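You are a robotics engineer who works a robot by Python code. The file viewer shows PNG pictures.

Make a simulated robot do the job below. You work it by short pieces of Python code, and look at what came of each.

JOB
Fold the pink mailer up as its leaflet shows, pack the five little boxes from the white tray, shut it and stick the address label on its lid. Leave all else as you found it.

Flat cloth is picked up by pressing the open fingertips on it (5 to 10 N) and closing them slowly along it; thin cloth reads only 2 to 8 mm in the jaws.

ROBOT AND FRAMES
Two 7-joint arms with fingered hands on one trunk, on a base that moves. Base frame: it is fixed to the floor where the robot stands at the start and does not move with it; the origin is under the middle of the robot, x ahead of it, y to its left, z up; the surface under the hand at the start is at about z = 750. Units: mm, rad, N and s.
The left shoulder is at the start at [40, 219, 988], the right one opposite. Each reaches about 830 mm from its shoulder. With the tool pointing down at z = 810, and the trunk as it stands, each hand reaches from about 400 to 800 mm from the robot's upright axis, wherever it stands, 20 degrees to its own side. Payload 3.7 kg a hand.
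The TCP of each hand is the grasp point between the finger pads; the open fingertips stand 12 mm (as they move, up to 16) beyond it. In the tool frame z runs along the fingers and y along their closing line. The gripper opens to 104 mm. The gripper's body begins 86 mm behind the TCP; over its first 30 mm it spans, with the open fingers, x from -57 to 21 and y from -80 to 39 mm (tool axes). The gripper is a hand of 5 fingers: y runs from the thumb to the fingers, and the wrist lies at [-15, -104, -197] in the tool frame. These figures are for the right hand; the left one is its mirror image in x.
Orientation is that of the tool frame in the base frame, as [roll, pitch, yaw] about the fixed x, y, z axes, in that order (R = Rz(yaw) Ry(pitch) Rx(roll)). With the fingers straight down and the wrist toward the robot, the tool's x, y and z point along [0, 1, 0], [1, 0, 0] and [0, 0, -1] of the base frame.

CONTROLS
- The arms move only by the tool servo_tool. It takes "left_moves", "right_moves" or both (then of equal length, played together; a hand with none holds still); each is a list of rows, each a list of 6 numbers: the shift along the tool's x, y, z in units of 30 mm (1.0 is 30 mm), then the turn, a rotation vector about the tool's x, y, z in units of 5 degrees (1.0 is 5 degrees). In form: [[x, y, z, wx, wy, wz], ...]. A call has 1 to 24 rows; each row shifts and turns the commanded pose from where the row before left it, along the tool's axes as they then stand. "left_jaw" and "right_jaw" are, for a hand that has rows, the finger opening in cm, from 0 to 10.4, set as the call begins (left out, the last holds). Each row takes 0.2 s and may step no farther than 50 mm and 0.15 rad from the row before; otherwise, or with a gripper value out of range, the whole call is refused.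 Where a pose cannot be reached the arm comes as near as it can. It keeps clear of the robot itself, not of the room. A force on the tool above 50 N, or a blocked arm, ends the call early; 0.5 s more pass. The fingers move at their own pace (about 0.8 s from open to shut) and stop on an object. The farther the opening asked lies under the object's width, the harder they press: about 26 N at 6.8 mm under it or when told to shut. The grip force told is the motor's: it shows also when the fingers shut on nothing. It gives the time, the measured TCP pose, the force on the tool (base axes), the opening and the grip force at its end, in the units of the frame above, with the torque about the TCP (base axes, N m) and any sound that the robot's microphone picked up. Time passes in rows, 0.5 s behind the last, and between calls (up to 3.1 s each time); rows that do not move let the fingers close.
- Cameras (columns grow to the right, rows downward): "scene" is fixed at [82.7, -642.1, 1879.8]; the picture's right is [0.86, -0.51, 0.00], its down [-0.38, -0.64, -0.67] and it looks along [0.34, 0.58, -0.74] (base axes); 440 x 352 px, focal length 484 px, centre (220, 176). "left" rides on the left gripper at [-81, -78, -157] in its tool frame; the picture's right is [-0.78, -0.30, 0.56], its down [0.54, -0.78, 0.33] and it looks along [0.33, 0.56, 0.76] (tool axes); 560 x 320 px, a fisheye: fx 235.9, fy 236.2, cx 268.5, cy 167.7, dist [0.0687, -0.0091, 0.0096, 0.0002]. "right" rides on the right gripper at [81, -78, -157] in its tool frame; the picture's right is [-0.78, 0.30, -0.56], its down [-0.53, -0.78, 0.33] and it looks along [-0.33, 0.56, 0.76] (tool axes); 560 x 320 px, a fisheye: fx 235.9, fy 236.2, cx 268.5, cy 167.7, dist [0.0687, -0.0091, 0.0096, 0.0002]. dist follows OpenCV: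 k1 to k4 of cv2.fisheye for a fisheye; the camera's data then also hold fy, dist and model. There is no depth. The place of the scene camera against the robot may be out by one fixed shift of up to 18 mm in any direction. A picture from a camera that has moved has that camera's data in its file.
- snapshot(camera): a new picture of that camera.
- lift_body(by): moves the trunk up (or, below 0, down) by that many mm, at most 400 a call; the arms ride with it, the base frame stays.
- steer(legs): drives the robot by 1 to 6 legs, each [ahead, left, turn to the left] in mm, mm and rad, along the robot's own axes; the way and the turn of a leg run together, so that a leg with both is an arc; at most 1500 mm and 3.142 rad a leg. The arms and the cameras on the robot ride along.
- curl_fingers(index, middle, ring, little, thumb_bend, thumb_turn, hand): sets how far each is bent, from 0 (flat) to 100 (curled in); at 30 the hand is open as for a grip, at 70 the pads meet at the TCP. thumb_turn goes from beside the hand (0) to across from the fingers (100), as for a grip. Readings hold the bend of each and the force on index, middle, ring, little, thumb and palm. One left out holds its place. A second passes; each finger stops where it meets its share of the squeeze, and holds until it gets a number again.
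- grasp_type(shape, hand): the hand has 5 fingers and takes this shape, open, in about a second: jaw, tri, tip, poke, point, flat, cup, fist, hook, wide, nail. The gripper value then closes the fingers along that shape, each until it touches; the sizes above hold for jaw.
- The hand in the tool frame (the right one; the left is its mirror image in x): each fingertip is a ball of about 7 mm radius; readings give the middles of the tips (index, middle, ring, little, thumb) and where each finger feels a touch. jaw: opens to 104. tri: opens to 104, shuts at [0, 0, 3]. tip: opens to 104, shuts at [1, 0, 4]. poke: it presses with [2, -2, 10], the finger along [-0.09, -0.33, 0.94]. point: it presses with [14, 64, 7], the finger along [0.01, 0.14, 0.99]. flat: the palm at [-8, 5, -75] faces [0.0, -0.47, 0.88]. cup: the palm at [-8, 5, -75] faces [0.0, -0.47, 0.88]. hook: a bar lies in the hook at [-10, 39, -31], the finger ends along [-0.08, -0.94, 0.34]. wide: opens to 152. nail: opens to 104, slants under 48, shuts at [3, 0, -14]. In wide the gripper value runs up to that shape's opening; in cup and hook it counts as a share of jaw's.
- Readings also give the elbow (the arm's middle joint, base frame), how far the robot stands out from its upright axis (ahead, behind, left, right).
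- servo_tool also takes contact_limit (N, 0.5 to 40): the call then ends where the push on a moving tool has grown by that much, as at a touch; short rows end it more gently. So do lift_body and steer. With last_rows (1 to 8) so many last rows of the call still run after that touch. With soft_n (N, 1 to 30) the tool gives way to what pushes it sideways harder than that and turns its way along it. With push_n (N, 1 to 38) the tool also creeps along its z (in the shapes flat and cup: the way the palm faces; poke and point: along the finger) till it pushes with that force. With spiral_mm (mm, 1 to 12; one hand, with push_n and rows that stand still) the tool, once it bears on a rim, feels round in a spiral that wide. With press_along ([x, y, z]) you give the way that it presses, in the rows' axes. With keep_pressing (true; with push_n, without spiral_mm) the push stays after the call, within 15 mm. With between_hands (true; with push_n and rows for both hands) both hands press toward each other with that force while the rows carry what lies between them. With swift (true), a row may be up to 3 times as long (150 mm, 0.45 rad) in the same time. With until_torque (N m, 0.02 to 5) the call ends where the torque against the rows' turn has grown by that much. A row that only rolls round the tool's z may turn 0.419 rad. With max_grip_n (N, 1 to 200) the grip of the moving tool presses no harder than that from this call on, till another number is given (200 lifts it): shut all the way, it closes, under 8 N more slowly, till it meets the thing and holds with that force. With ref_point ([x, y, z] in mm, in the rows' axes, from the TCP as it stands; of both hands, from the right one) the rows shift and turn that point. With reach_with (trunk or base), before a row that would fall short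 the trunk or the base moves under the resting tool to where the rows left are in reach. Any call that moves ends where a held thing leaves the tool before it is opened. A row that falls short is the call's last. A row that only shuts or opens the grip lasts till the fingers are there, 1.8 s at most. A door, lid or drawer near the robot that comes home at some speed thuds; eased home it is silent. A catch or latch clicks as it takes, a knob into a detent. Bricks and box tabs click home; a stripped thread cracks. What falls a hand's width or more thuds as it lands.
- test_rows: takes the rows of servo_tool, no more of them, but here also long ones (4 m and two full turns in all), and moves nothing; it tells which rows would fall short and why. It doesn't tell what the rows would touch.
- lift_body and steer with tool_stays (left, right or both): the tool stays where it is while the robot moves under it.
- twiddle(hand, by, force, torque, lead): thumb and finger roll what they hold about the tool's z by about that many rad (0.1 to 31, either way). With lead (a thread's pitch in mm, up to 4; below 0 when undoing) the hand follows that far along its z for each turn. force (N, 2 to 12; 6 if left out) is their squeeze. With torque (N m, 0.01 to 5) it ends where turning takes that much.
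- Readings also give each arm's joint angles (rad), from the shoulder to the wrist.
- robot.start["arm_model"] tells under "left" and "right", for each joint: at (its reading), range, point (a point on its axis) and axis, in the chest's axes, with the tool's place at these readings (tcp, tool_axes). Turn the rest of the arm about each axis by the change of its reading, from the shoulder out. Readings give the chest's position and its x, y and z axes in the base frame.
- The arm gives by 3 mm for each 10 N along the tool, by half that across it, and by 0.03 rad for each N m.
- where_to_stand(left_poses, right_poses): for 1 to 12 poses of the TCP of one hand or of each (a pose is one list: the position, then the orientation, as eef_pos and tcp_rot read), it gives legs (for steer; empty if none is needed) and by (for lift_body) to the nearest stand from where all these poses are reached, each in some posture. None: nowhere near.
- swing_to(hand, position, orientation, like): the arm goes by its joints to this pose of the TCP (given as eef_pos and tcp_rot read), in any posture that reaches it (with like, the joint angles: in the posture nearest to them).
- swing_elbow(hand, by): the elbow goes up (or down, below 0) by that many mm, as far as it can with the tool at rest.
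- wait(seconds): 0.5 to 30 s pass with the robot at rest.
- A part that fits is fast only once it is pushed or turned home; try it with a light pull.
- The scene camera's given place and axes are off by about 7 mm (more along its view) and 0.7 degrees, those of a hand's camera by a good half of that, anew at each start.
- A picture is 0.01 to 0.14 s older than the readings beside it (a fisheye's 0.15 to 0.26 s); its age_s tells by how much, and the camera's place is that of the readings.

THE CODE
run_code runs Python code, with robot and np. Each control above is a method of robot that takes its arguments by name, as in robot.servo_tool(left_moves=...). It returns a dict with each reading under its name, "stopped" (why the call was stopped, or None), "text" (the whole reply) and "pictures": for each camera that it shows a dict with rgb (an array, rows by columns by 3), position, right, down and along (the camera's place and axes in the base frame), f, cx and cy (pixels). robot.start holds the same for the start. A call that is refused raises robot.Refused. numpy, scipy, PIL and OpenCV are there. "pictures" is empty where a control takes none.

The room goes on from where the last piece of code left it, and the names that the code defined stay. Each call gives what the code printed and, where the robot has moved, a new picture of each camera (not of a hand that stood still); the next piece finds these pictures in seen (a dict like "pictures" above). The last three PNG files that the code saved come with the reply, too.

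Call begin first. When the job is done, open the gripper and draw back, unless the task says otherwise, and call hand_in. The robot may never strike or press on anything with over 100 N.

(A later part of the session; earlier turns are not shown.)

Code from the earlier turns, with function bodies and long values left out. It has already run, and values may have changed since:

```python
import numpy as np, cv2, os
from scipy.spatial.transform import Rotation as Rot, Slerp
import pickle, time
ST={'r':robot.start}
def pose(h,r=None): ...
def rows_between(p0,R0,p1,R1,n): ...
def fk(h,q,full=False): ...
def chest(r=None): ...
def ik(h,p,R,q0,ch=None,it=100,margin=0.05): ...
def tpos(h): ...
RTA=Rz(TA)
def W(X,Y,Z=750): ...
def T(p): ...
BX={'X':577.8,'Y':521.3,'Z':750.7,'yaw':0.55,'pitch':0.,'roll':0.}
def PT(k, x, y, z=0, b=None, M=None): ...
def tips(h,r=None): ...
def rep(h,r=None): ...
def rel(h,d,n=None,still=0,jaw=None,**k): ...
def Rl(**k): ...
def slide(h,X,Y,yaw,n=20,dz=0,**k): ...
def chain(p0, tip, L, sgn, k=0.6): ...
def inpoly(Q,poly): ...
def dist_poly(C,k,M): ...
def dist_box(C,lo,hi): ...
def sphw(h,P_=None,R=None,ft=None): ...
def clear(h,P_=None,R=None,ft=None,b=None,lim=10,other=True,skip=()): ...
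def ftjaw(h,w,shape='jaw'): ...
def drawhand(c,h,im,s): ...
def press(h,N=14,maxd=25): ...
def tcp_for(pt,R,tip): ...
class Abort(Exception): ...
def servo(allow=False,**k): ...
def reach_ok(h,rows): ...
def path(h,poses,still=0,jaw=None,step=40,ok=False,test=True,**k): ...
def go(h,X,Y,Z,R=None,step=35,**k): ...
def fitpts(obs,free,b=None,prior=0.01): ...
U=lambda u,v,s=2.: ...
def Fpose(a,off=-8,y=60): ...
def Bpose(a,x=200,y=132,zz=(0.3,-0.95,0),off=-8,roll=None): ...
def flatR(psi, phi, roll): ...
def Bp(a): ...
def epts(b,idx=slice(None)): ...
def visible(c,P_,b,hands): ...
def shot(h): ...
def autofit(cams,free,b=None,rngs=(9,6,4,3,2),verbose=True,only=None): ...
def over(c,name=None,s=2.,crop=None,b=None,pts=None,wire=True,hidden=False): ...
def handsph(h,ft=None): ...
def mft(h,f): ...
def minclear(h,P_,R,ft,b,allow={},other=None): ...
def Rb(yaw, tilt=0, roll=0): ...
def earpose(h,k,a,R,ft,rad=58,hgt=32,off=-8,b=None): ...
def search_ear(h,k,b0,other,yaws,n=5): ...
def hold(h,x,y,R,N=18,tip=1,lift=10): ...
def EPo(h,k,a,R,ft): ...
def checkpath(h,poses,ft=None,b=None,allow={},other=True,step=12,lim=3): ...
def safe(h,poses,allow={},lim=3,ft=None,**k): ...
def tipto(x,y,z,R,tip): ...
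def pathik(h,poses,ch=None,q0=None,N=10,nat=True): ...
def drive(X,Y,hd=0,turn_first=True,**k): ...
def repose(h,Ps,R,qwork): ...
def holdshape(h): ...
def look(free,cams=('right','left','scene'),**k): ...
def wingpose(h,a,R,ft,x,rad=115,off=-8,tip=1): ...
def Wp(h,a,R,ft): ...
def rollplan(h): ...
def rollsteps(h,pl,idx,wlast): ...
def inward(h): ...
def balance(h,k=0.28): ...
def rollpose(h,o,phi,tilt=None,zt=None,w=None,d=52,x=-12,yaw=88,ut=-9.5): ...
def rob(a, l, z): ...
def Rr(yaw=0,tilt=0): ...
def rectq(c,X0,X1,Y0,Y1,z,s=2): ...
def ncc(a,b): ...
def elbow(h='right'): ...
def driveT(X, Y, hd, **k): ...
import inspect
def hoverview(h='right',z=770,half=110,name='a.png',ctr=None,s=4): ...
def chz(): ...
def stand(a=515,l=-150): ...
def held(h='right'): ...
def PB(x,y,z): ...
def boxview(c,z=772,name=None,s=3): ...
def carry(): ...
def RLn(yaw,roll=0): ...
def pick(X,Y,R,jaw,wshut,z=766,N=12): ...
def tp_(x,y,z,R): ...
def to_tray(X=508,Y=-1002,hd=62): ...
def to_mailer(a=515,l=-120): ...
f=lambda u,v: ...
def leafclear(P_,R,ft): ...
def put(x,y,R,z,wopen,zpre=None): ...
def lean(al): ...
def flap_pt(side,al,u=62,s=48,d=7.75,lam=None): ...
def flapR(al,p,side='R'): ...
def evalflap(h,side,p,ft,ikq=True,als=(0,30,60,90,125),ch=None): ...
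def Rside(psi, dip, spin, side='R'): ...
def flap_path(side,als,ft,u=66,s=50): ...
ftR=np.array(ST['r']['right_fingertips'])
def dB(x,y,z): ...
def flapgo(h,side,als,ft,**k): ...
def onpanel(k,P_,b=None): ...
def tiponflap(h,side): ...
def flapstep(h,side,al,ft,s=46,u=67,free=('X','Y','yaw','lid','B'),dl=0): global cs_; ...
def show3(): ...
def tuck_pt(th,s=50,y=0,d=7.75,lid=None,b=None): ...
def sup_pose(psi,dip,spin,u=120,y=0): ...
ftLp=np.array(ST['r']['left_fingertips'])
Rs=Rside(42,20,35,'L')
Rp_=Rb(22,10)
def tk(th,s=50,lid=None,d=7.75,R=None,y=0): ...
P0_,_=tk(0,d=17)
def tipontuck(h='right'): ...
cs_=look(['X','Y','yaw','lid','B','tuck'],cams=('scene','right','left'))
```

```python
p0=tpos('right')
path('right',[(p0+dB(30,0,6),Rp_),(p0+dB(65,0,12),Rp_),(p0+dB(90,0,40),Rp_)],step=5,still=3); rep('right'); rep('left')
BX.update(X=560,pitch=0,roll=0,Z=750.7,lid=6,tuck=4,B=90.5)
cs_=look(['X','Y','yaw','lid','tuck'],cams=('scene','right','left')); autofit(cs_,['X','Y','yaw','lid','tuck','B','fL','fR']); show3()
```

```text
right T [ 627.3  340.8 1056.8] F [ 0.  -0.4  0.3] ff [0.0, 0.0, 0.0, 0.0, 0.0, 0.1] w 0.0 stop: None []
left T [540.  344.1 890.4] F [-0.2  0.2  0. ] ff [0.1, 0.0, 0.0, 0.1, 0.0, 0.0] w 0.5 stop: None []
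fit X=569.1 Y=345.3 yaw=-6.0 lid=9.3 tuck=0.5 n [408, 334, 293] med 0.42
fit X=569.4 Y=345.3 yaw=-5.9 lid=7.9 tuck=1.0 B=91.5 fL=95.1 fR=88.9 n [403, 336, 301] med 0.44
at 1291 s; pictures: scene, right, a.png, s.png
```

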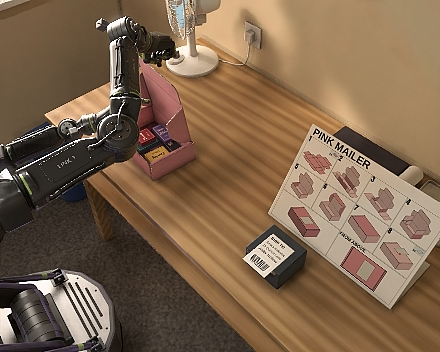

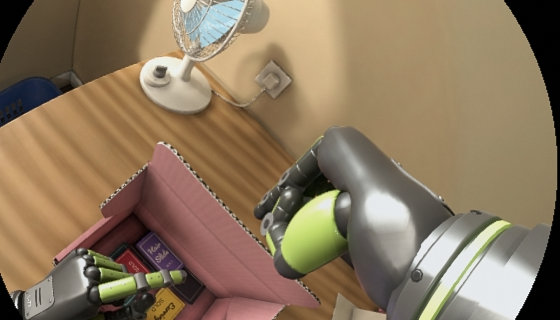

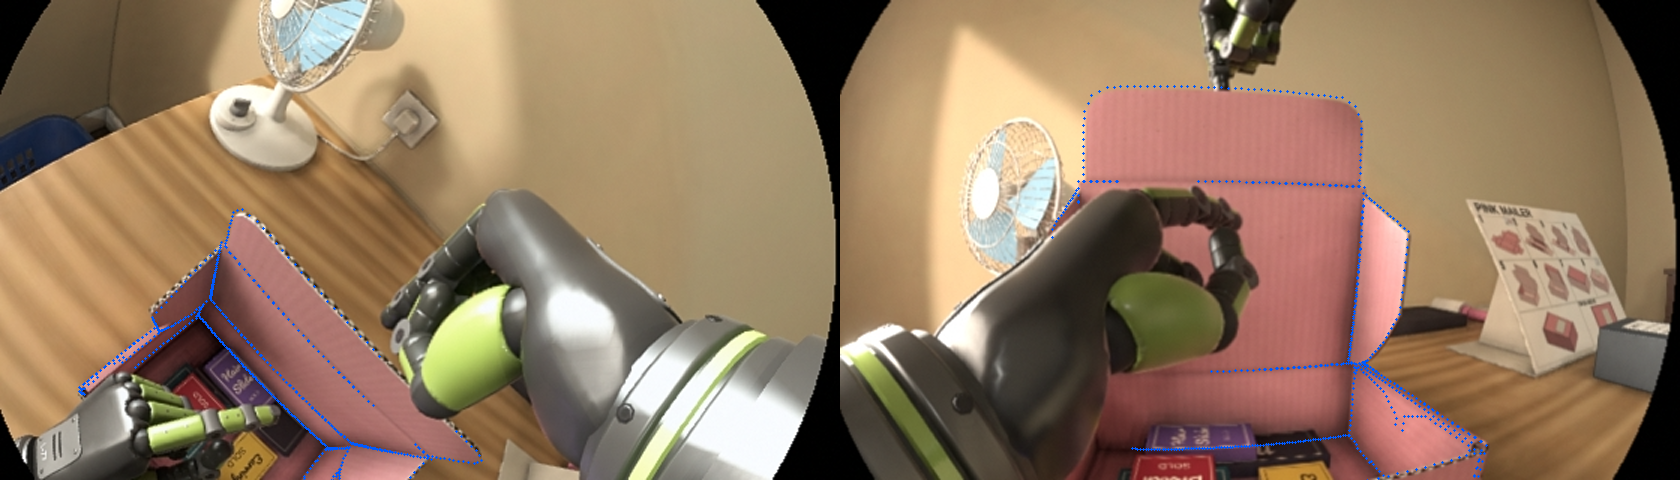

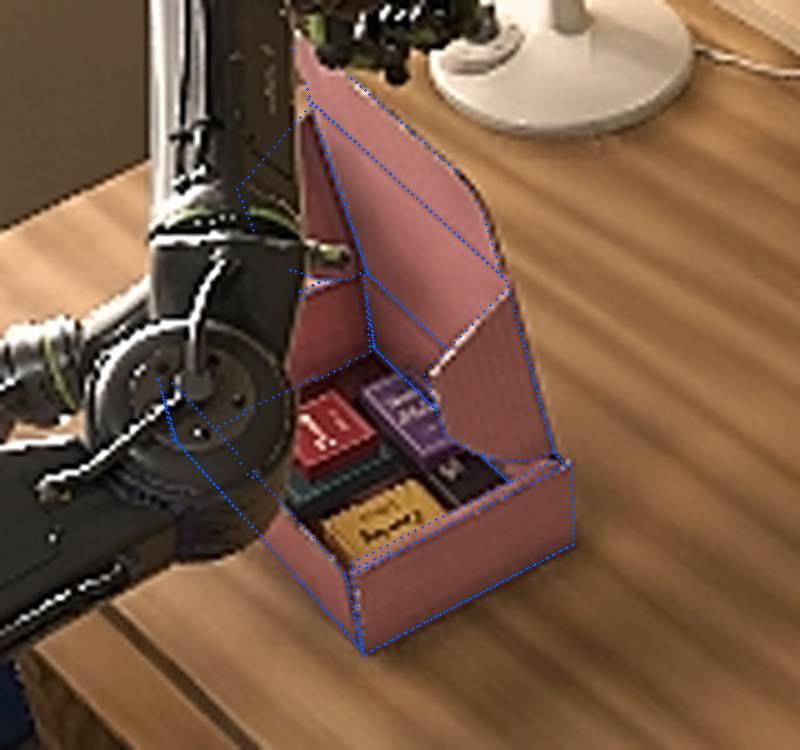

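```python
BX.update(fL=93,tuck=1)
def supP(u,lid=None,d=7.75,R=None):
    R=Rs if R is None else R; b=dict(BX); 
    if lid is not None: b['lid']=lid
    return (tcp_for(PT('lid',154.2+u,0,d,b),R,ftLp[0]),R)
Rs=Rside(38,18,35,'L'); Rp_=Rb(22,10)
plan=[(0,138,58),(15,135,57),(30,131,56),(45,127,55),(60,122,54),(80,115,52),(103,108,50)]
for th,u,s in plan:
    b=dict(BX,tuck=th); Pl,_=supP(u); Pr,_=tk(th,s=s)
    print(th,minclear('left',Pl,Rs,ftLp,b,{'lid':['index3']}),minclear('right',Pr,Rp_,ftR,b,{'tuck':['index3']},sphw('left',Pl,Rs,ftLp)))
print(pathik('left',[supP(u) for th,u,s in plan],q0=ST['r']['left_joint angles']),pathik('right',[tk(th,s=s) for th,u,s in plan],q0=ST['r']['right_joint angles']))
print(clear('left',lim=20,other=False), onpanel('lid',tips('left')[0])-[154.2,0,0])
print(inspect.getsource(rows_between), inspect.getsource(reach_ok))
```

```text
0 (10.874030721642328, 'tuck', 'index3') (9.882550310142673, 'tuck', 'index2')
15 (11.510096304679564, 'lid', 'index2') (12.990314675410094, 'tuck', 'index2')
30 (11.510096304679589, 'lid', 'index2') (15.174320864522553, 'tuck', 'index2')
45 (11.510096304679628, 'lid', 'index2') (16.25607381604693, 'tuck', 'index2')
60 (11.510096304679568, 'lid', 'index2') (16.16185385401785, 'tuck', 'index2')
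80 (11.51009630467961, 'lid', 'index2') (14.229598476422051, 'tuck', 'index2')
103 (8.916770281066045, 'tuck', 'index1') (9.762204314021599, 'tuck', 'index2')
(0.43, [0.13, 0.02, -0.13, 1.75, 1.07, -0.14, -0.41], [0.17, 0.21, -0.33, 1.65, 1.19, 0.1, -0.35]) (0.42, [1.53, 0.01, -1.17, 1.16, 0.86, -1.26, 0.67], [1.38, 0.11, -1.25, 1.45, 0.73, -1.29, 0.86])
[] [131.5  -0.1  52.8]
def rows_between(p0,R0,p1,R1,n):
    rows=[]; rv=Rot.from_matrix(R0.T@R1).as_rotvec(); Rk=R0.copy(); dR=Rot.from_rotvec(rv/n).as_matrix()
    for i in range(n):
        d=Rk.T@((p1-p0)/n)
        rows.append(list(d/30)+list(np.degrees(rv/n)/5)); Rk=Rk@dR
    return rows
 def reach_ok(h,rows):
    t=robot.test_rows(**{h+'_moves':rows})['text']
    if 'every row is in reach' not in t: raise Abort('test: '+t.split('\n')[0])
at 1291 s; pictures: none, as the robot has not moved
```

```python
def both(PL,PR_,n=3,still=2,ok=False,**k):
    rows={}
    for h,poses in (('left',PL),('right',PR_)):
        p,R=pose(h); pk,Rk=T(p),RTA.T@R; rr_=[]
        for P_,R_ in poses:
            R_=RTA.T@R_; P_=np.array(P_,float); rr_+=rows_between(pk,Rk,P_,R_,n); pk,Rk=P_,R_
        rows[h]=rr_+[[0]*6]*still
    assert len(rows['left'])==len(rows['right'])<=24
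    for h in rows: reach_ok(h,rows[h])
    r=servo(left_moves=rows['left'],right_moves=rows['right'],**k)
    if r['stopped']:
        print('STOPPED',r['stopped'][:120])
        if not ok: raise Abort(r['stopped'])
    rep('left'); rep('right'); return r
path('left',[supP(139,d=20),supP(139,d=8.5)],step=8,still=2); rep('left')
P0_,_=tk(1,s=58,d=17); safe('right',[(P0_+dB(5,0,25),Rp_),(P0_,Rp_)],step=15,still=2,lim=3)
cs_=look(['X','Y','yaw','lid'],cams=('scene','right','left')); print(tipontuck(), onpanel('lid',tips('left')[0])-[154.2,0,0])
both([supP(139,d=7),supP(137,d=7),supP(134,d=7),supP(131,d=7)],[tk(1,s=58),tk(10,s=57),tk(20,s=56),tk(30,s=55)],n=3)
BX['tuck']=20
cs_=look(['X','Y','yaw','lid','tuck'],cams=('scene','right','left')); autofit(cs_,['X','Y','yaw','lid','tuck','pitch','Z']); print(tipontuck(), onpanel('lid',tips('left')[0])-[154.2,0,0]); show3()
```

```text
left T [583.8 338.6 910.2] F [-0.1  0.3 -0.1] ff [0.0, 0.0, 0.0, 0.1, 0.1, 0.0] w 0.5 stop: None []
fit X=568.5 Y=345.4 yaw=-5.6 lid=7.0 n [350, 298, 205] med 0.43
{'s': 57.9, 'y': 0.0, 'd': 15.3} [144.8   2.7   9.7]
left T [587.1 337.  903.9] F [-5.  -0.1  0.1] ff [5.1, 0.1, 0.1, 0.0, 0.0, 0.0] w 0.5 stop: None []
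right T [ 594.1  340.9 1031.5] F [3.5 0.1 1.6] ff [3.9, 0.1, 0.0, 0.0, 0.1, 0.0] w 0.0 stop: None []
fit X=590.0 Y=341.7 yaw=-6.9 lid=14.2 tuck=20.5 n [337, 299, 207] med 0.39
fit X=592.4 Y=341.7 yaw=-7.7 lid=15.6 tuck=21.6 pitch=0.6 Z=751.2 n [372, 289, 216] med 0.36
{'s': 62.9, 'y': 2.2, 'd': 7.6} [142.7   4.3  13.2]
at 1297 s; pictures: scene, right, left, a.png, s.png
```

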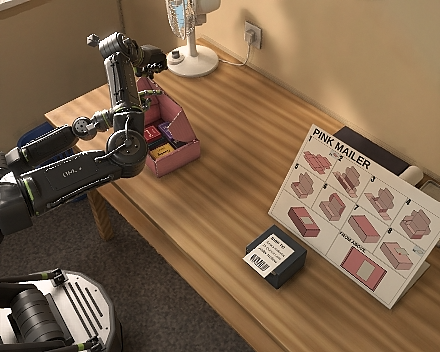

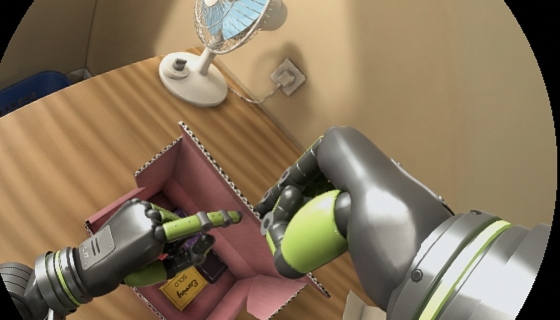

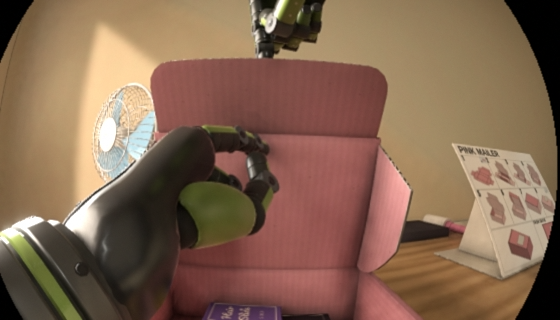

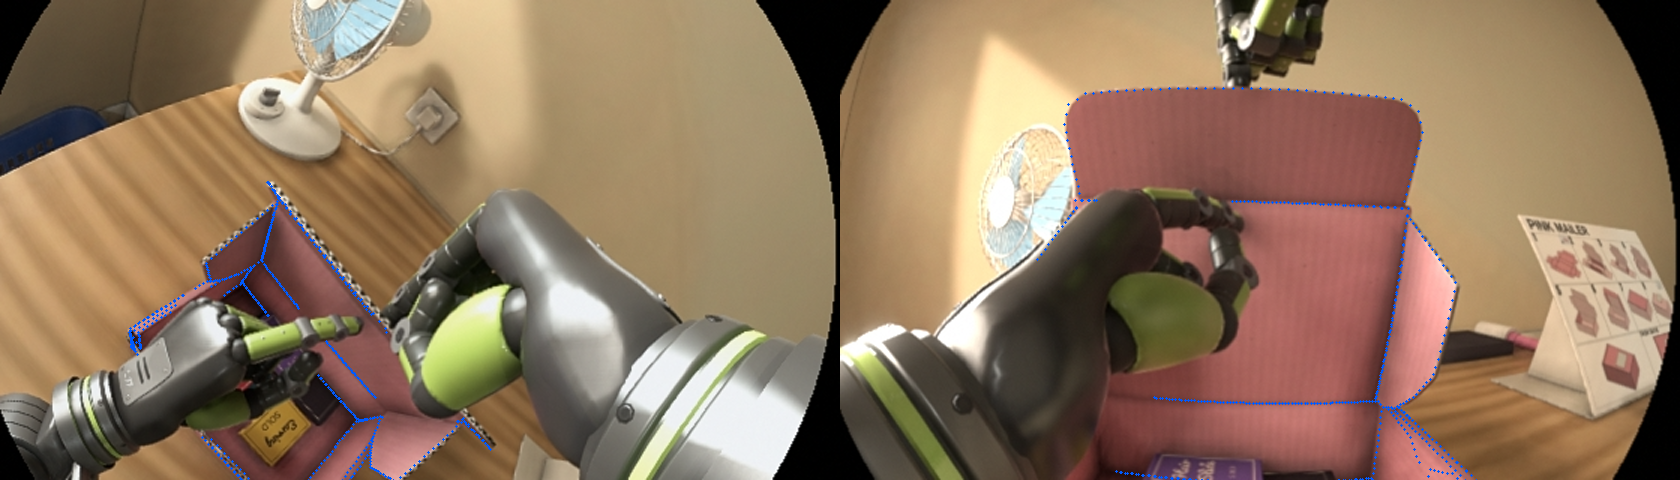

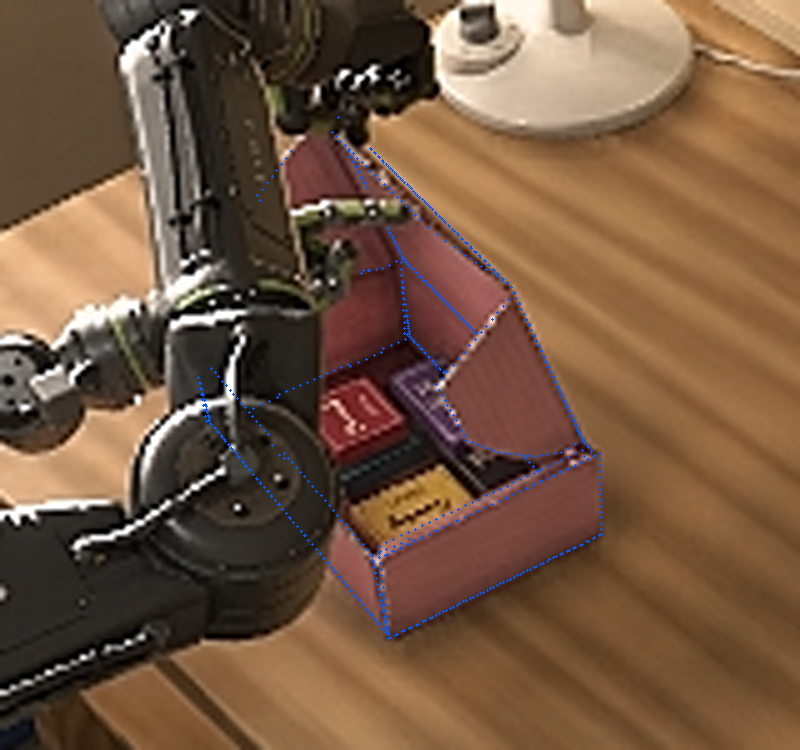

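```python
BX.update(pitch=0,Z=750.7)
autofit(cs_,['X','Y','yaw','lid','tuck','B'])
def tuckstep(dth,s,du,dd=0,n=4):
    global cs_
    L=onpanel('lid',tips('left')[0]); t=tipontuck()
    dl=PT('lid',L[0]+du,L[1],L[2]+dd)-tips('left')[0]
    th0=BX['tuck']; PLs=[];PRs=[]; pl=tpos('left'); pr=tpos('right'); tr=tips('right')[0]
    for i in (1,2,3):
        pt,_=tuck_pt(th0+dth*i/3,s=t['s']+(s-t['s'])*i/3,y=t['y']*(1-i/6),d=t['d'])
        PLs.append((pl+dl*i/3,pose('left')[1])); PRs.append((pr+pt-tr,Rp_))
    both(PLs,PRs,n=2)
    BX['tuck']=th0+dth*0.8
    cs_=look(['X','Y','yaw','lid','tuck'],cams=('scene','right','left')); print('   ',tipontuck(), np.round(onpanel('lid',tips('left')[0])-[154.2,0,0],1))
tuckstep(8,56,-8); tuckstep(14,53,-6); show3()
```

```text
fit X=594.4 Y=341.3 yaw=-7.5 lid=11.5 tuck=22.8 B=94.2 n [370, 305, 222] med 0.41
left T [589.9 336.4 896. ] F [-3.4 -0.1  0. ] ff [2.9, 0.1, 0.0, 0.1, 0.0, 0.0] w 95.9 stop: None []
right T [ 590.4  339.8 1022.8] F [2.8 0.8 1.4] ff [2.8, 0.0, 0.0, 0.0, 0.0, 0.0] w 0.0 stop: None []
fit X=606.7 Y=339.6 yaw=-6.6 lid=16.5 tuck=23.1 n [341, 313, 259] med 0.41
    {'s': 60.2, 'y': 1.0, 'd': 7.9} [139.6   4.   12.2]
left T [594.1 337.  889.8] F [-3.5 -0.2 -1.9] ff [4.4, 0.1, 0.0, 0.0, 0.0, 0.0] w 95.9 stop: None []
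right T [ 586.9  340.6 1006.9] F [ 3.1 -0.2  2.1] ff [3.9, 0.0, 0.0, 0.1, 0.0, 0.1] w 0.0 stop: None []
fit X=618.7 Y=337.2 yaw=-7.5 lid=21.7 tuck=28.3 n [323, 276, 266] med 0.43
    {'s': 58.7, 'y': 0.9, 'd': 7.5} [137.    5.6  11. ]
at 1301 s; pictures: scene, right, left, a.png, s.png
```

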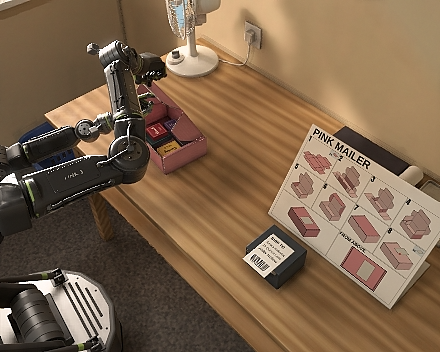

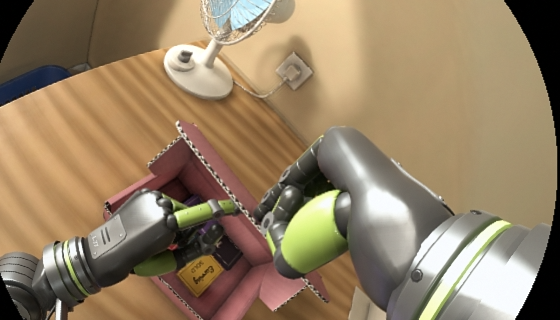

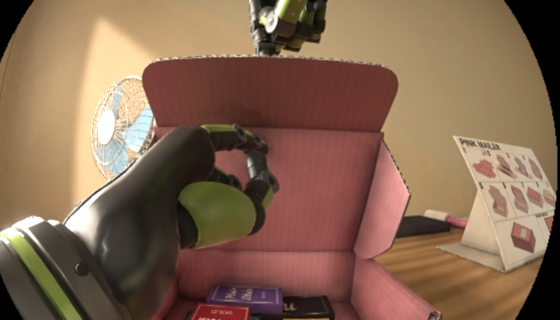

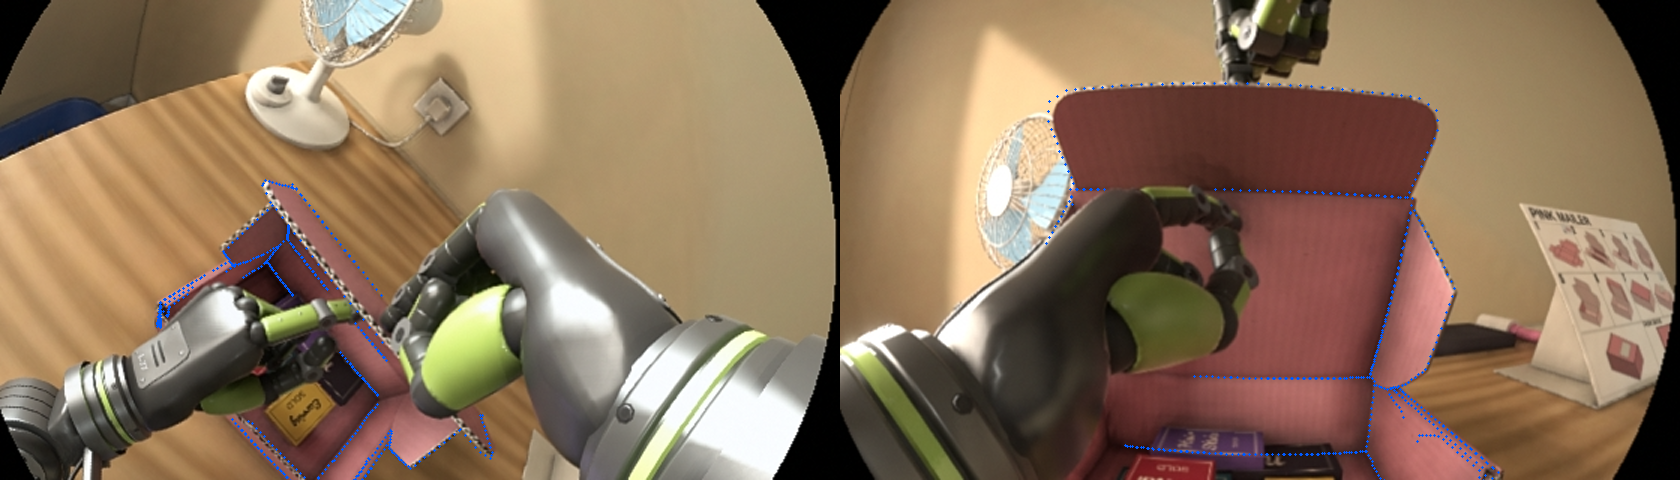

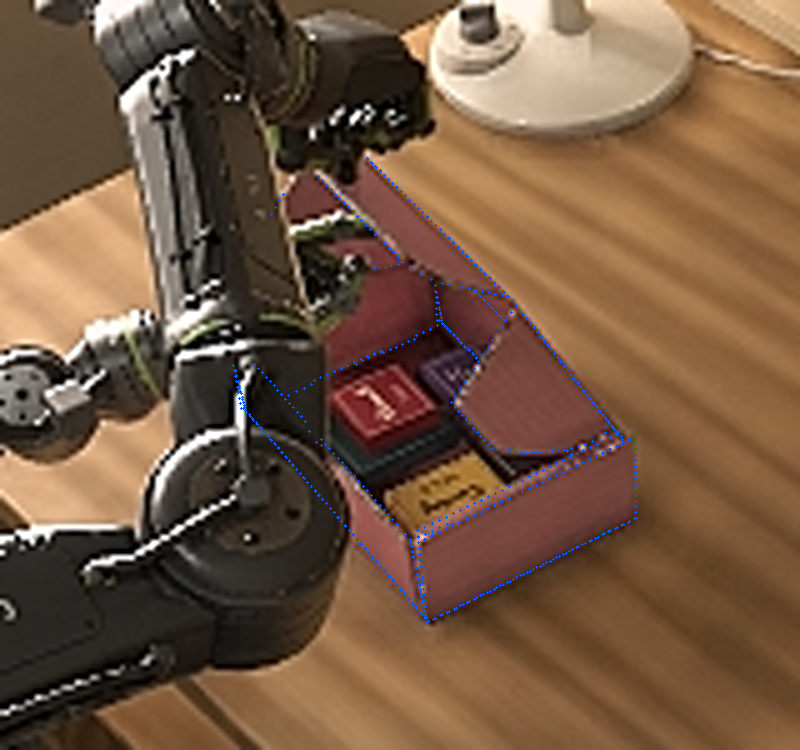

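```python
tipL_=tips('left')[0].copy(); print(tipL_, BX['lid'],BX['B'])
rs=np.random.RandomState(3); out=[]; t0=time.time(); ql=ST['r']['left_joint angles']
for it in range(500):
    psi,dip,spin=rs.uniform(15,60),rs.uniform(-35,10),rs.uniform(45,120)
    R=Rside(psi,dip,spin,'L'); P_=tcp_for(tipL_,R,ftLp[0])
    m0=minclear('left',P_,R,ftLp,dict(BX,tuck=30),{'lid':['index3'],'tuck':['index3']})
    if m0[0]<6: continue
    thm=30
    for th in range(60,111,5):
        if minclear('left',P_,R,ftLp,dict(BX,tuck=th),{'lid':['index3']})[0]<2: break
        thm=th
    if thm>=70:
        mm=pathik('left',[(P_,R)],q0=ql); out.append((thm,mm[0],round(m0[0]),m0[1:],np.round([psi,dip,spin]).tolist(),mm[1]))
    if time.time()-t0>50: break
out.sort(key=lambda a:(-a[0],-a[1])); print(it,len(out))
for o in [o for o in out if o[1]>0.15][:20]: print(o)
```

```text
[623.6 342.2 944. ] 21.66430376526969 94.17667792689264
499 216
(90, 0.94, 10, ('F', 'palm'), [60.0, -5.0, 64.0], [0.46, 0.54, -0.86, 1.49, 1.16, 0.53, 0.75])
(90, 0.86, 10, ('F', 'palm'), [56.0, -9.0, 68.0], [0.4, 0.46, -0.78, 1.51, 1.22, 0.53, 0.69])
(90, 0.85, 7, ('F', 'palm'), [55.0, -10.0, 66.0], [0.42, 0.45, -0.82, 1.47, 1.2, 0.59, 0.69])
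(90, 0.83, 10, ('F', 'palm'), [54.0, -9.0, 66.0], [0.38, 0.43, -0.77, 1.5, 1.23, 0.55, 0.61])
(90, 0.8, 12, ('F', 'palm'), [53.0, -10.0, 69.0], [0.35, 0.39, -0.71, 1.53, 1.27, 0.51, 0.57])
(90, 0.69, 12, ('F', 'palm'), [46.0, -11.0, 71.0], [0.31, 0.28, -0.67, 1.52, 1.33, 0.58, 0.41])
(90, 0.59, 10, ('F', 'palm'), [38.0, -10.0, 67.0], [0.3, 0.18, -0.63, 1.47, 1.28, 0.65, 0.27])
(90, 0.45, 12, ('F', 'palm'), [32.0, -16.0, 76.0], [0.29, 0.05, -0.59, 1.42, 1.29, 0.74, 0.3])
(90, 0.26, 12, ('F', 'palm'), [19.0, -19.0, 82.0], [0.33, -0.14, -0.54, 1.27, 1.24, 0.94, 0.28])
(85, 0.83, 12, ('lid', 'index2'), [56.0, -3.0, 68.0], [0.32, 0.43, -0.63, 1.6, 1.29, 0.33, 0.49])
(85, 0.8, 8, ('F', 'palm'), [58.0, -30.0, 89.0], [0.41, 0.4, -0.84, 1.47, 1.24, 0.65, 1.15])
(85, 0.8, 13, ('lid', 'index2'), [52.0, -2.0, 64.0], [0.31, 0.4, -0.63, 1.58, 1.28, 0.38, 0.39])
(85, 0.79, 7, ('F', 'palm'), [54.0, -17.0, 75.0], [0.39, 0.39, -0.78, 1.48, 1.24, 0.61, 0.78])
(85, 0.75, 11, ('F', 'palm'), [47.0, -6.0, 62.0], [0.34, 0.35, -0.71, 1.5, 1.28, 0.58, 0.35])
(85, 0.69, 6, ('F', 'palm'), [49.0, -27.0, 85.0], [0.37, 0.29, -0.77, 1.45, 1.28, 0.7, 0.88])
(85, 0.69, 6, ('F', 'palm'), [48.0, -22.0, 79.0], [0.36, 0.29, -0.75, 1.46, 1.29, 0.68, 0.73])
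(85, 0.69, 14, ('lid', 'index2'), [49.0, -8.0, 72.0], [0.26, 0.28, -0.56, 1.59, 1.35, 0.39, 0.36])
(85, 0.67, 7, ('F', 'palm'), [48.0, -34.0, 91.0], [0.39, 0.27, -0.8, 1.41, 1.28, 0.77, 1.03])
(85, 0.64, 15, ('lid', 'index2'), [44.0, -10.0, 72.0], [0.27, 0.24, -0.6, 1.56, 1.38, 0.51, 0.3])
(85, 0.63, 9, ('F', 'palm'), [45.0, -22.0, 82.0], [0.33, 0.23, -0.7, 1.47, 1.33, 0.68, 0.64])
at 1301 s; pictures: none, as the robot has not moved
```

```python
Rs2=Rside(50,-10,69,'L'); R0=pose('left')[1]; sl=Slerp([0,1],Rot.from_matrix([R0,Rs2])); ftLp=np.array(ST['r']['left_fingertips'])
poses=[(tcp_for(tipL_,sl(k).as_matrix(),ftLp[0]),sl(k).as_matrix()) for k in np.linspace(0,1,9)[1:]]
N_,C,r_=sphw('left',*poses[-1],ftLp); print('wrist',np.round(C[N_=='wrist'][-1]), 'low',(C[:,2]-r_).min())
q,e=ik('left',W(*poses[-1][0]),Rs2,np.array(ql)); cp,cR=chest(); print('elbow',T(cR@fk('left',q,True)[2][3]+cp))
print(checkpath('left',poses,allow={'lid':['index3'],'tuck':['index3']},lim=3))
path('left',poses,step=10,still=2); rep('left'); rep('right'); print(tips('left')[0]-tipL_, elbow('left'))
cs_=look(['X','Y','yaw','lid','tuck'],cams=('scene','right','left')); autofit(cs_,['X','Y','yaw','lid','tuck','pitch','Z']); print(tipontuck(), onpanel('lid',tips('left')[0])-[154.2,0,0]); show3()
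```

```text
wrist [396. 419. 822.] low 771.6550992396276
elbow [189.3 613.7 845.6]
(10.621008547340665, 'F', 'palm', 7, 1, 1)
left T [581.8 309.9 910.5] F [-2.7  0.4 -0.6] ff [3.3, 0.1, 0.1, 0.0, 0.1, 0.0] w 0.0 stop: None []
right T [ 587.1  339.5 1008.7] F [ 0.6 -0.1  3.1] ff [3.4, 0.1, 0.0, 0.0, 0.1, 0.0] w 0.0 stop: None []
[1.2 2.6 2.1] [184. 611. 842.]
fit X=621.2 Y=337.6 yaw=-7.2 lid=22.0 tuck=27.1 n [304, 307, 307] med 0.44
fit X=619.3 Y=337.1 yaw=-6.9 lid=23.9 tuck=27.2 pitch=2.0 Z=752.0 n [311, 304, 314] med 0.36
{'s': 57.7, 'y': 0.7, 'd': 11.1} [141.    8.2  10.9]
at 1304 s; pictures: scene, left, a.png, s.png
```

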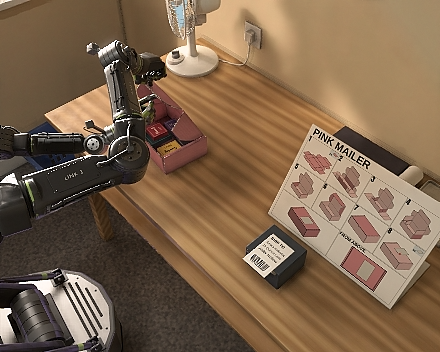

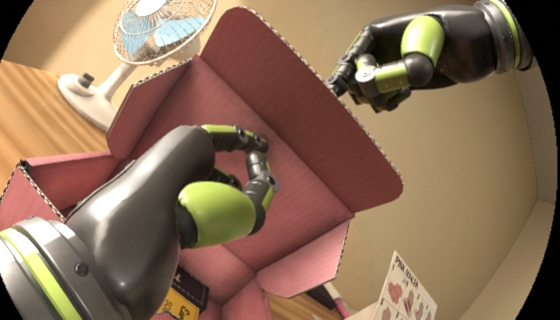

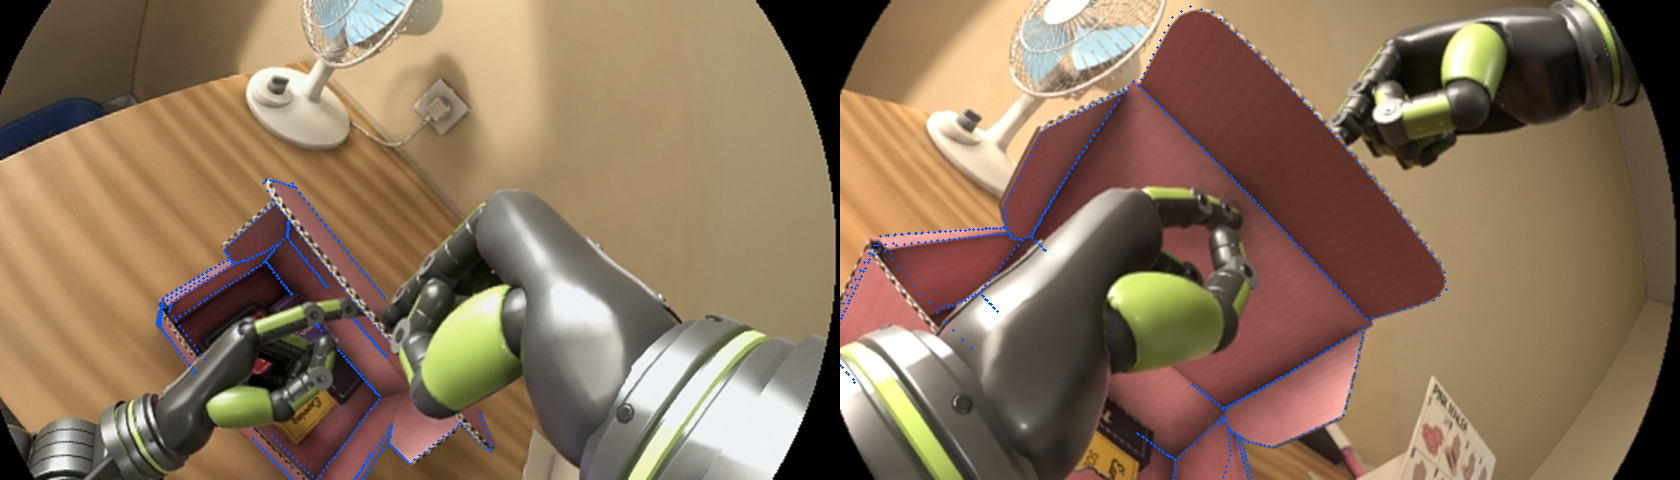

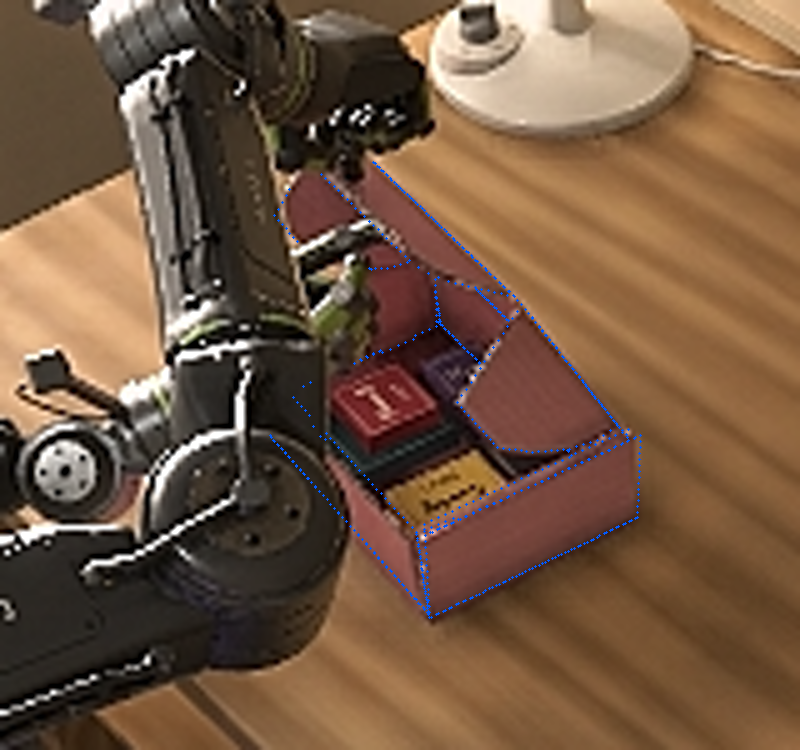

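```python
BX.update(pitch=0,Z=750.7); autofit(cs_,['X','Y','yaw','lid','tuck'])
def tuckstep(dth,s,R=None):
    global cs_
    R=Rp_ if R is None else R
    t=tipontuck(); th0=BX['tuck']; PRs=[]; tr=tips('right')[0]
    for i in (1,2,3):
        pt,_=tuck_pt(th0+dth*i/3,s=t['s']+(s-t['s'])*i/3,y=t['y']*(1-i/6),d=t['d'])
        PRs.append((tcp_for(pt,R,ST['r']['right_fingertips'][0]),R))
    path('right',PRs,step=4,still=2); rep('right'); rep('left')
    BX['tuck']=th0+dth*0.8
    cs_=look(['X','Y','yaw','lid','tuck'],cams=('scene','right','left')); print('   ',tipontuck(), np.round(onpanel('lid',tips('left')[0])-[154.2,0,0],1))
tuckstep(15,55); tuckstep(15,53); show3()
```

```text
fit X=620.6 Y=337.6 yaw=-7.1 lid=21.9 tuck=27.2 n [312, 306, 299] med 0.41
right T [578.8 340.4 996.1] F [ 2.  -0.2  3.1] ff [4.0, 0.1, 0.0, 0.0, 0.0, 0.0] w 0.0 stop: None []
left T [582.6 309.6 907.4] F [-3.5  0.6 -3.4] ff [4.6, 0.0, 0.1, 0.0, 0.0, 0.0] w 96.2 stop: None []
fit X=627.5 Y=335.9 yaw=-9.2 lid=24.9 tuck=33.9 n [285, 264, 312] med 0.45
    {'s': 56.6, 'y': -1.0, 'd': 8.5} [139.1   5.6  12.2]
right T [573.9 342.4 985.7] F [3.  0.6 4.5] ff [5.4, 0.0, 0.0, 0.0, 0.0, 0.0] w 0.0 stop: None []
left T [583.1 308.1 906.8] F [-3.9  0.  -4.6] ff [5.9, 0.0, 0.0, 0.0, 0.0, 0.0] w 96.2 stop: None []
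fit X=629.1 Y=336.6 yaw=-9.6 lid=26.3 tuck=43.0 n [318, 228, 313] med 0.44
    {'s': 54.7, 'y': -1.1, 'd': 9.6} [140.5   4.    9.7]
at 1308 s; pictures: scene, right, left, a.png, s.png
```

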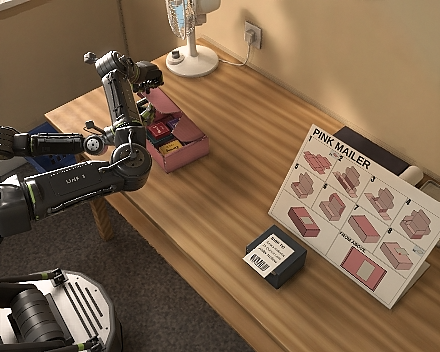

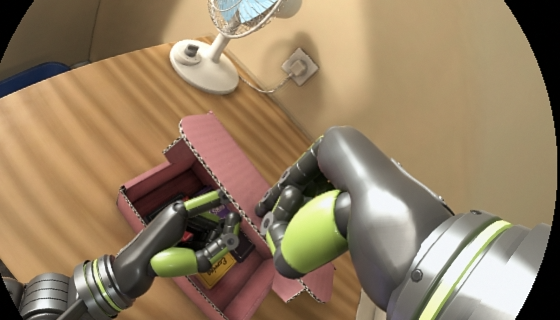

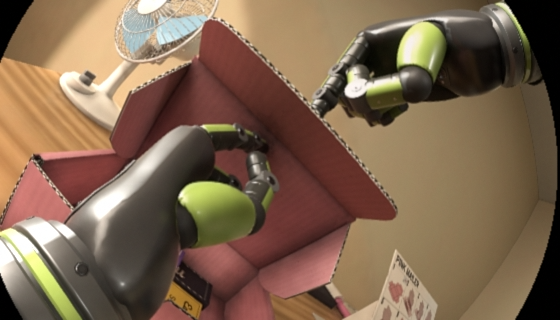

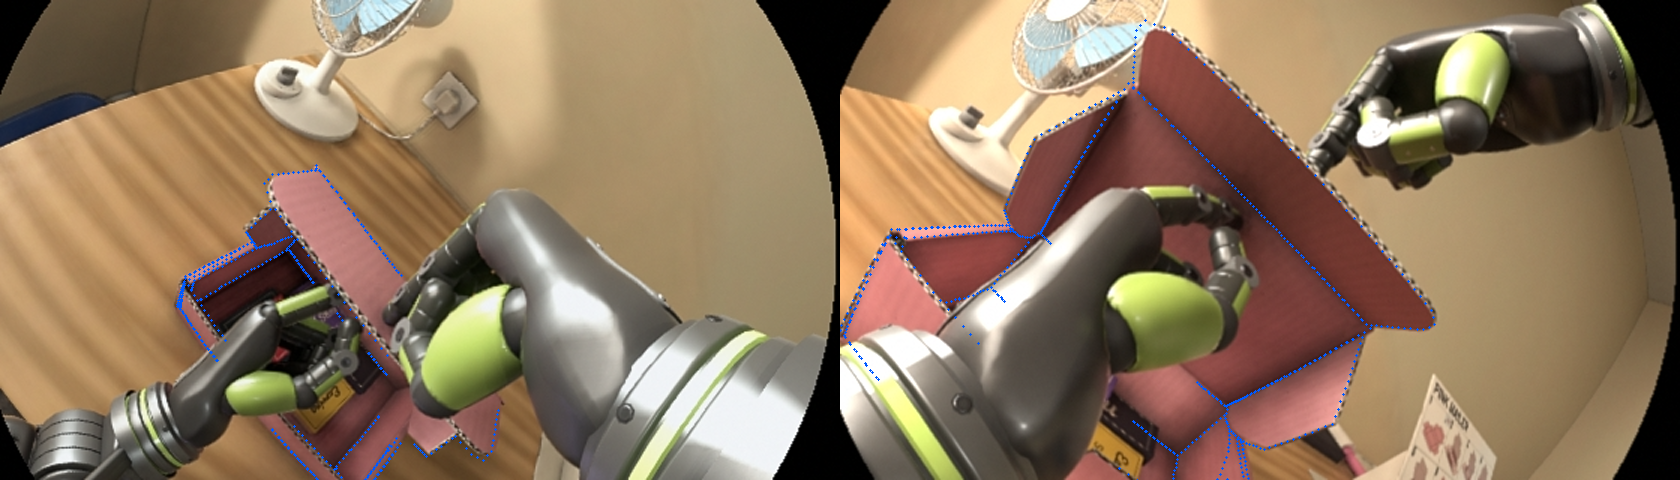

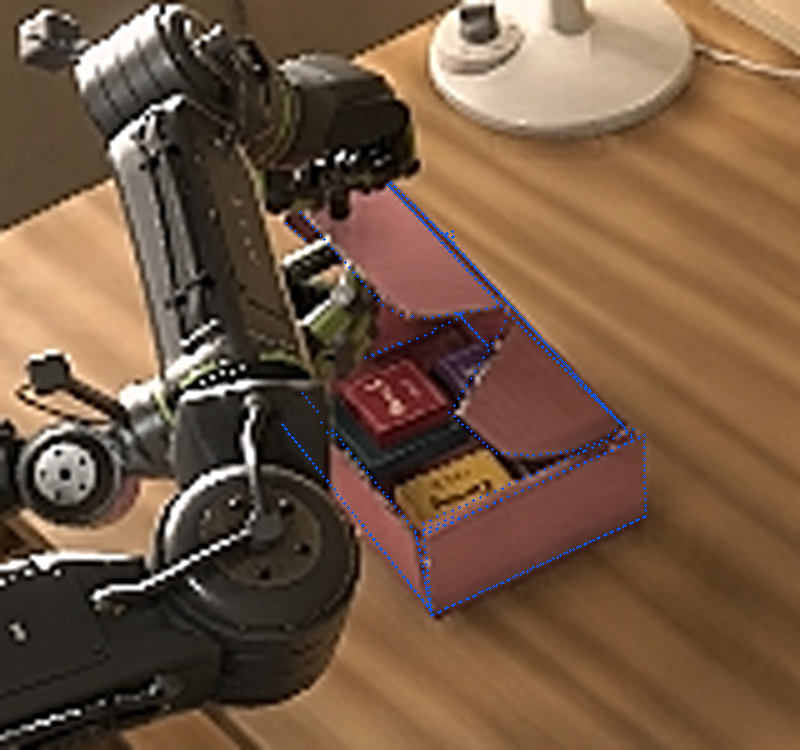

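```python
tuckstep(15,52); tuckstep(15,51); show3()
print(clear('left',lim=15,other=False))
```

```text
right T [571.3 342.2 970.1] F [ 1.1 -0.   4.2] ff [4.1, 0.1, 0.1, 0.0, 0.1, 0.0] w 0.0 stop: None []
left T [583.2 308.1 908.8] F [-2.7 -0.5 -2.9] ff [3.3, 0.0, 0.0, 0.1, 0.0, 0.0] w 0.0 stop: None []
fit X=636.4 Y=336.7 yaw=-8.2 lid=27.4 tuck=59.0 n [275, 195, 317] med 0.42
    {'s': 58.4, 'y': -1.4, 'd': 9.7} [146.2   6.8   9.2]
right T [577.2 343.7 956.8] F [-1.6  0.1  3.9] ff [4.4, 0.1, 0.0, 0.0, 0.0, 0.0] w 0.0 stop: None []
left T [584.  310.1 909.2] F [ 0.2  1.1 -1.9] ff [2.3, 0.0, 0.0, 0.0, 0.1, 0.0] w 96.1 stop: None []
fit X=647.1 Y=334.5 yaw=-9.2 lid=30.7 tuck=63.5 n [313, 196, 286] med 0.42
    {'s': 55.9, 'y': -1.1, 'd': 9.7} [151.4   6.1  10.8]
[('lid', 'index3', 3), ('tuck', 'index3', 0)]
at 1312 s; pictures: scene, right, a.png, s.png
```

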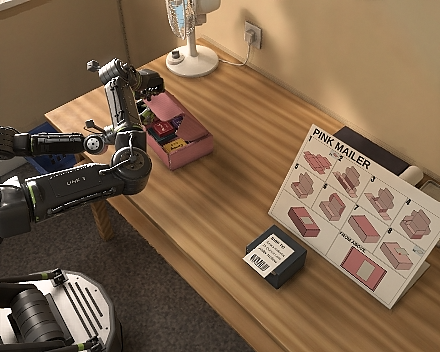

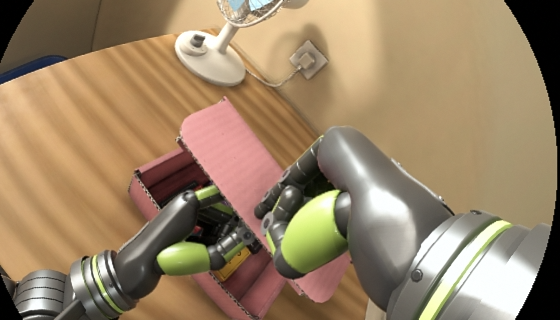

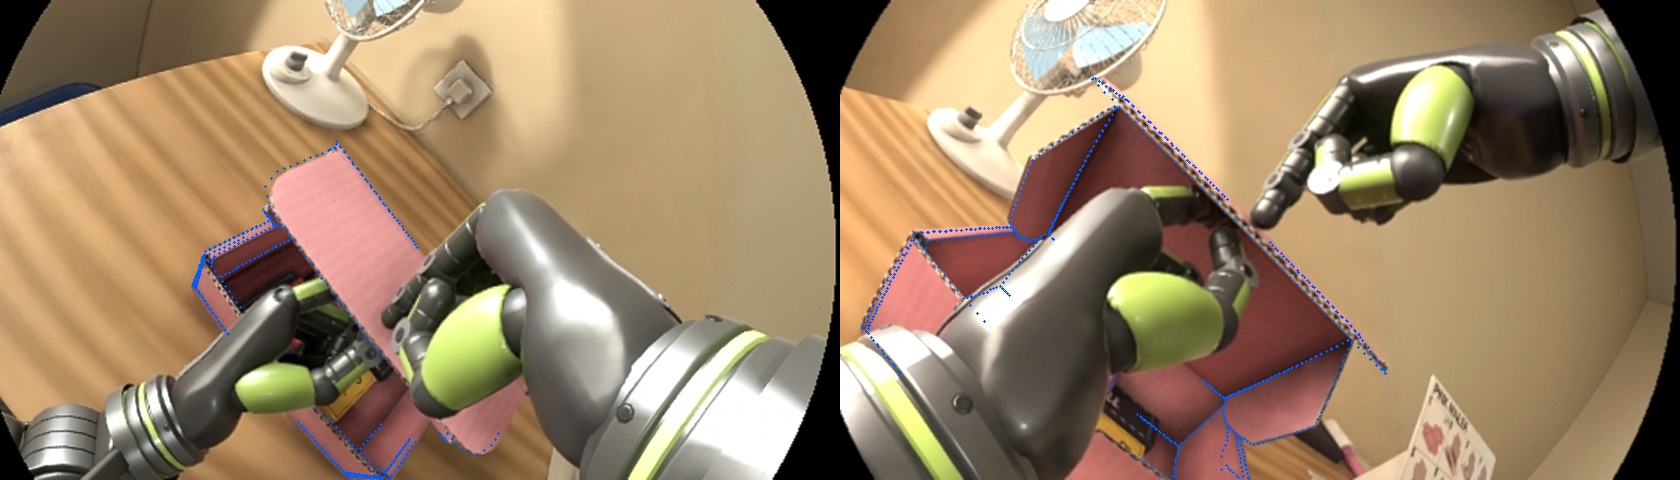

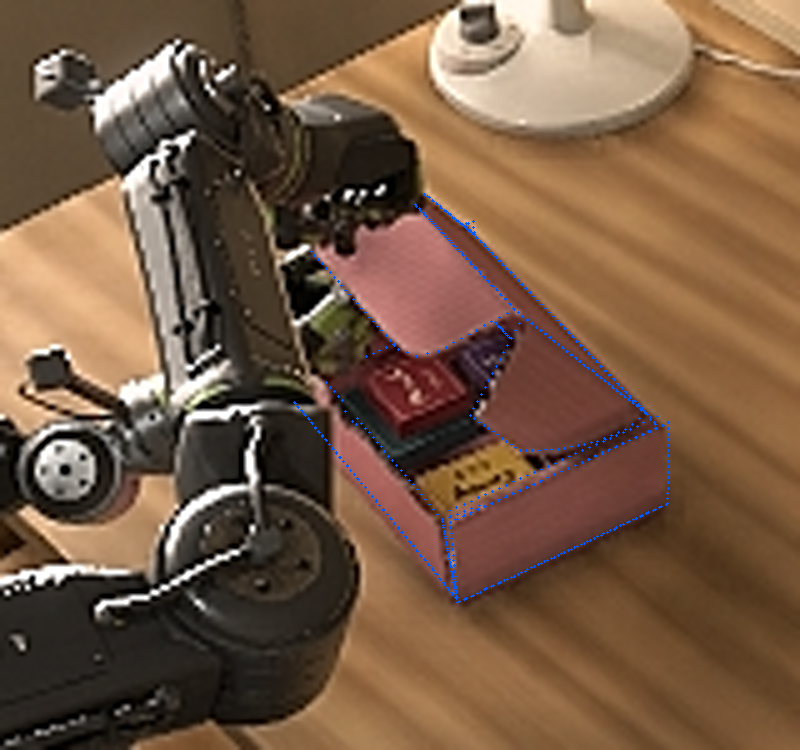

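```python
def tuckstep2(dth,ds=0):
    global cs_
    t=tipontuck(); tuckstep(dth,t['s']+ds)
    print('    fulcrum on tuck',np.round(onpanel('tuck',tips('left')[0])-[309.2,0,0],1))
rel('left',dB(3,0,0),n=2)
tuckstep2(12,1); tuckstep2(12,0); show3()
print(clear('left',lim=15,other=False))
```

```text
right T [579.  343.3 947.1] F [-0.5 -0.1  8.4] ff [7.6, 0.0, 0.1, 0.0, 0.1, 0.0] w 0.0 stop: None []
left T [586.8 308.4 907.9] F [ 0.2  0.2 -8.1] ff [6.3, 0.1, 0.1, 0.0, 2.2, 0.0] w 96.1 stop: None []
fit X=646.6 Y=334.1 yaw=-9.8 lid=30.4 tuck=71.5 n [284, 187, 293] med 0.43
    {'s': 56.1, 'y': -0.1, 'd': 7.8} [148.8   5.4  10.5]
    fulcrum on tuck [8.  5.4 9.2]
right T [580.9 343.8 938.6] F [ 0.1  0.9 13.1] ff [12.3, 0.0, 0.1, 0.1, 0.0, 0.0] w 0.0 stop: None []
left T [586.8 308.2 907.8] F [ -0.3  -1.6 -14.3] ff [6.8, 0.0, 0.1, 0.0, 7.1, 0.0] w 96.1 stop: None []
fit X=644.8 Y=335.4 yaw=-9.0 lid=29.7 tuck=78.6 n [254, 196, 278] med 0.44
    {'s': 64.9, 'y': -3.2, 'd': 11.2} [147.2   4.5   9.8]
    fulcrum on tuck [8.1 4.5 9.6]
[('lid', 'index3', 2), ('tuck', 'thumb3', -2)]
at 1315 s; pictures: scene, right, a.png, s.png
```

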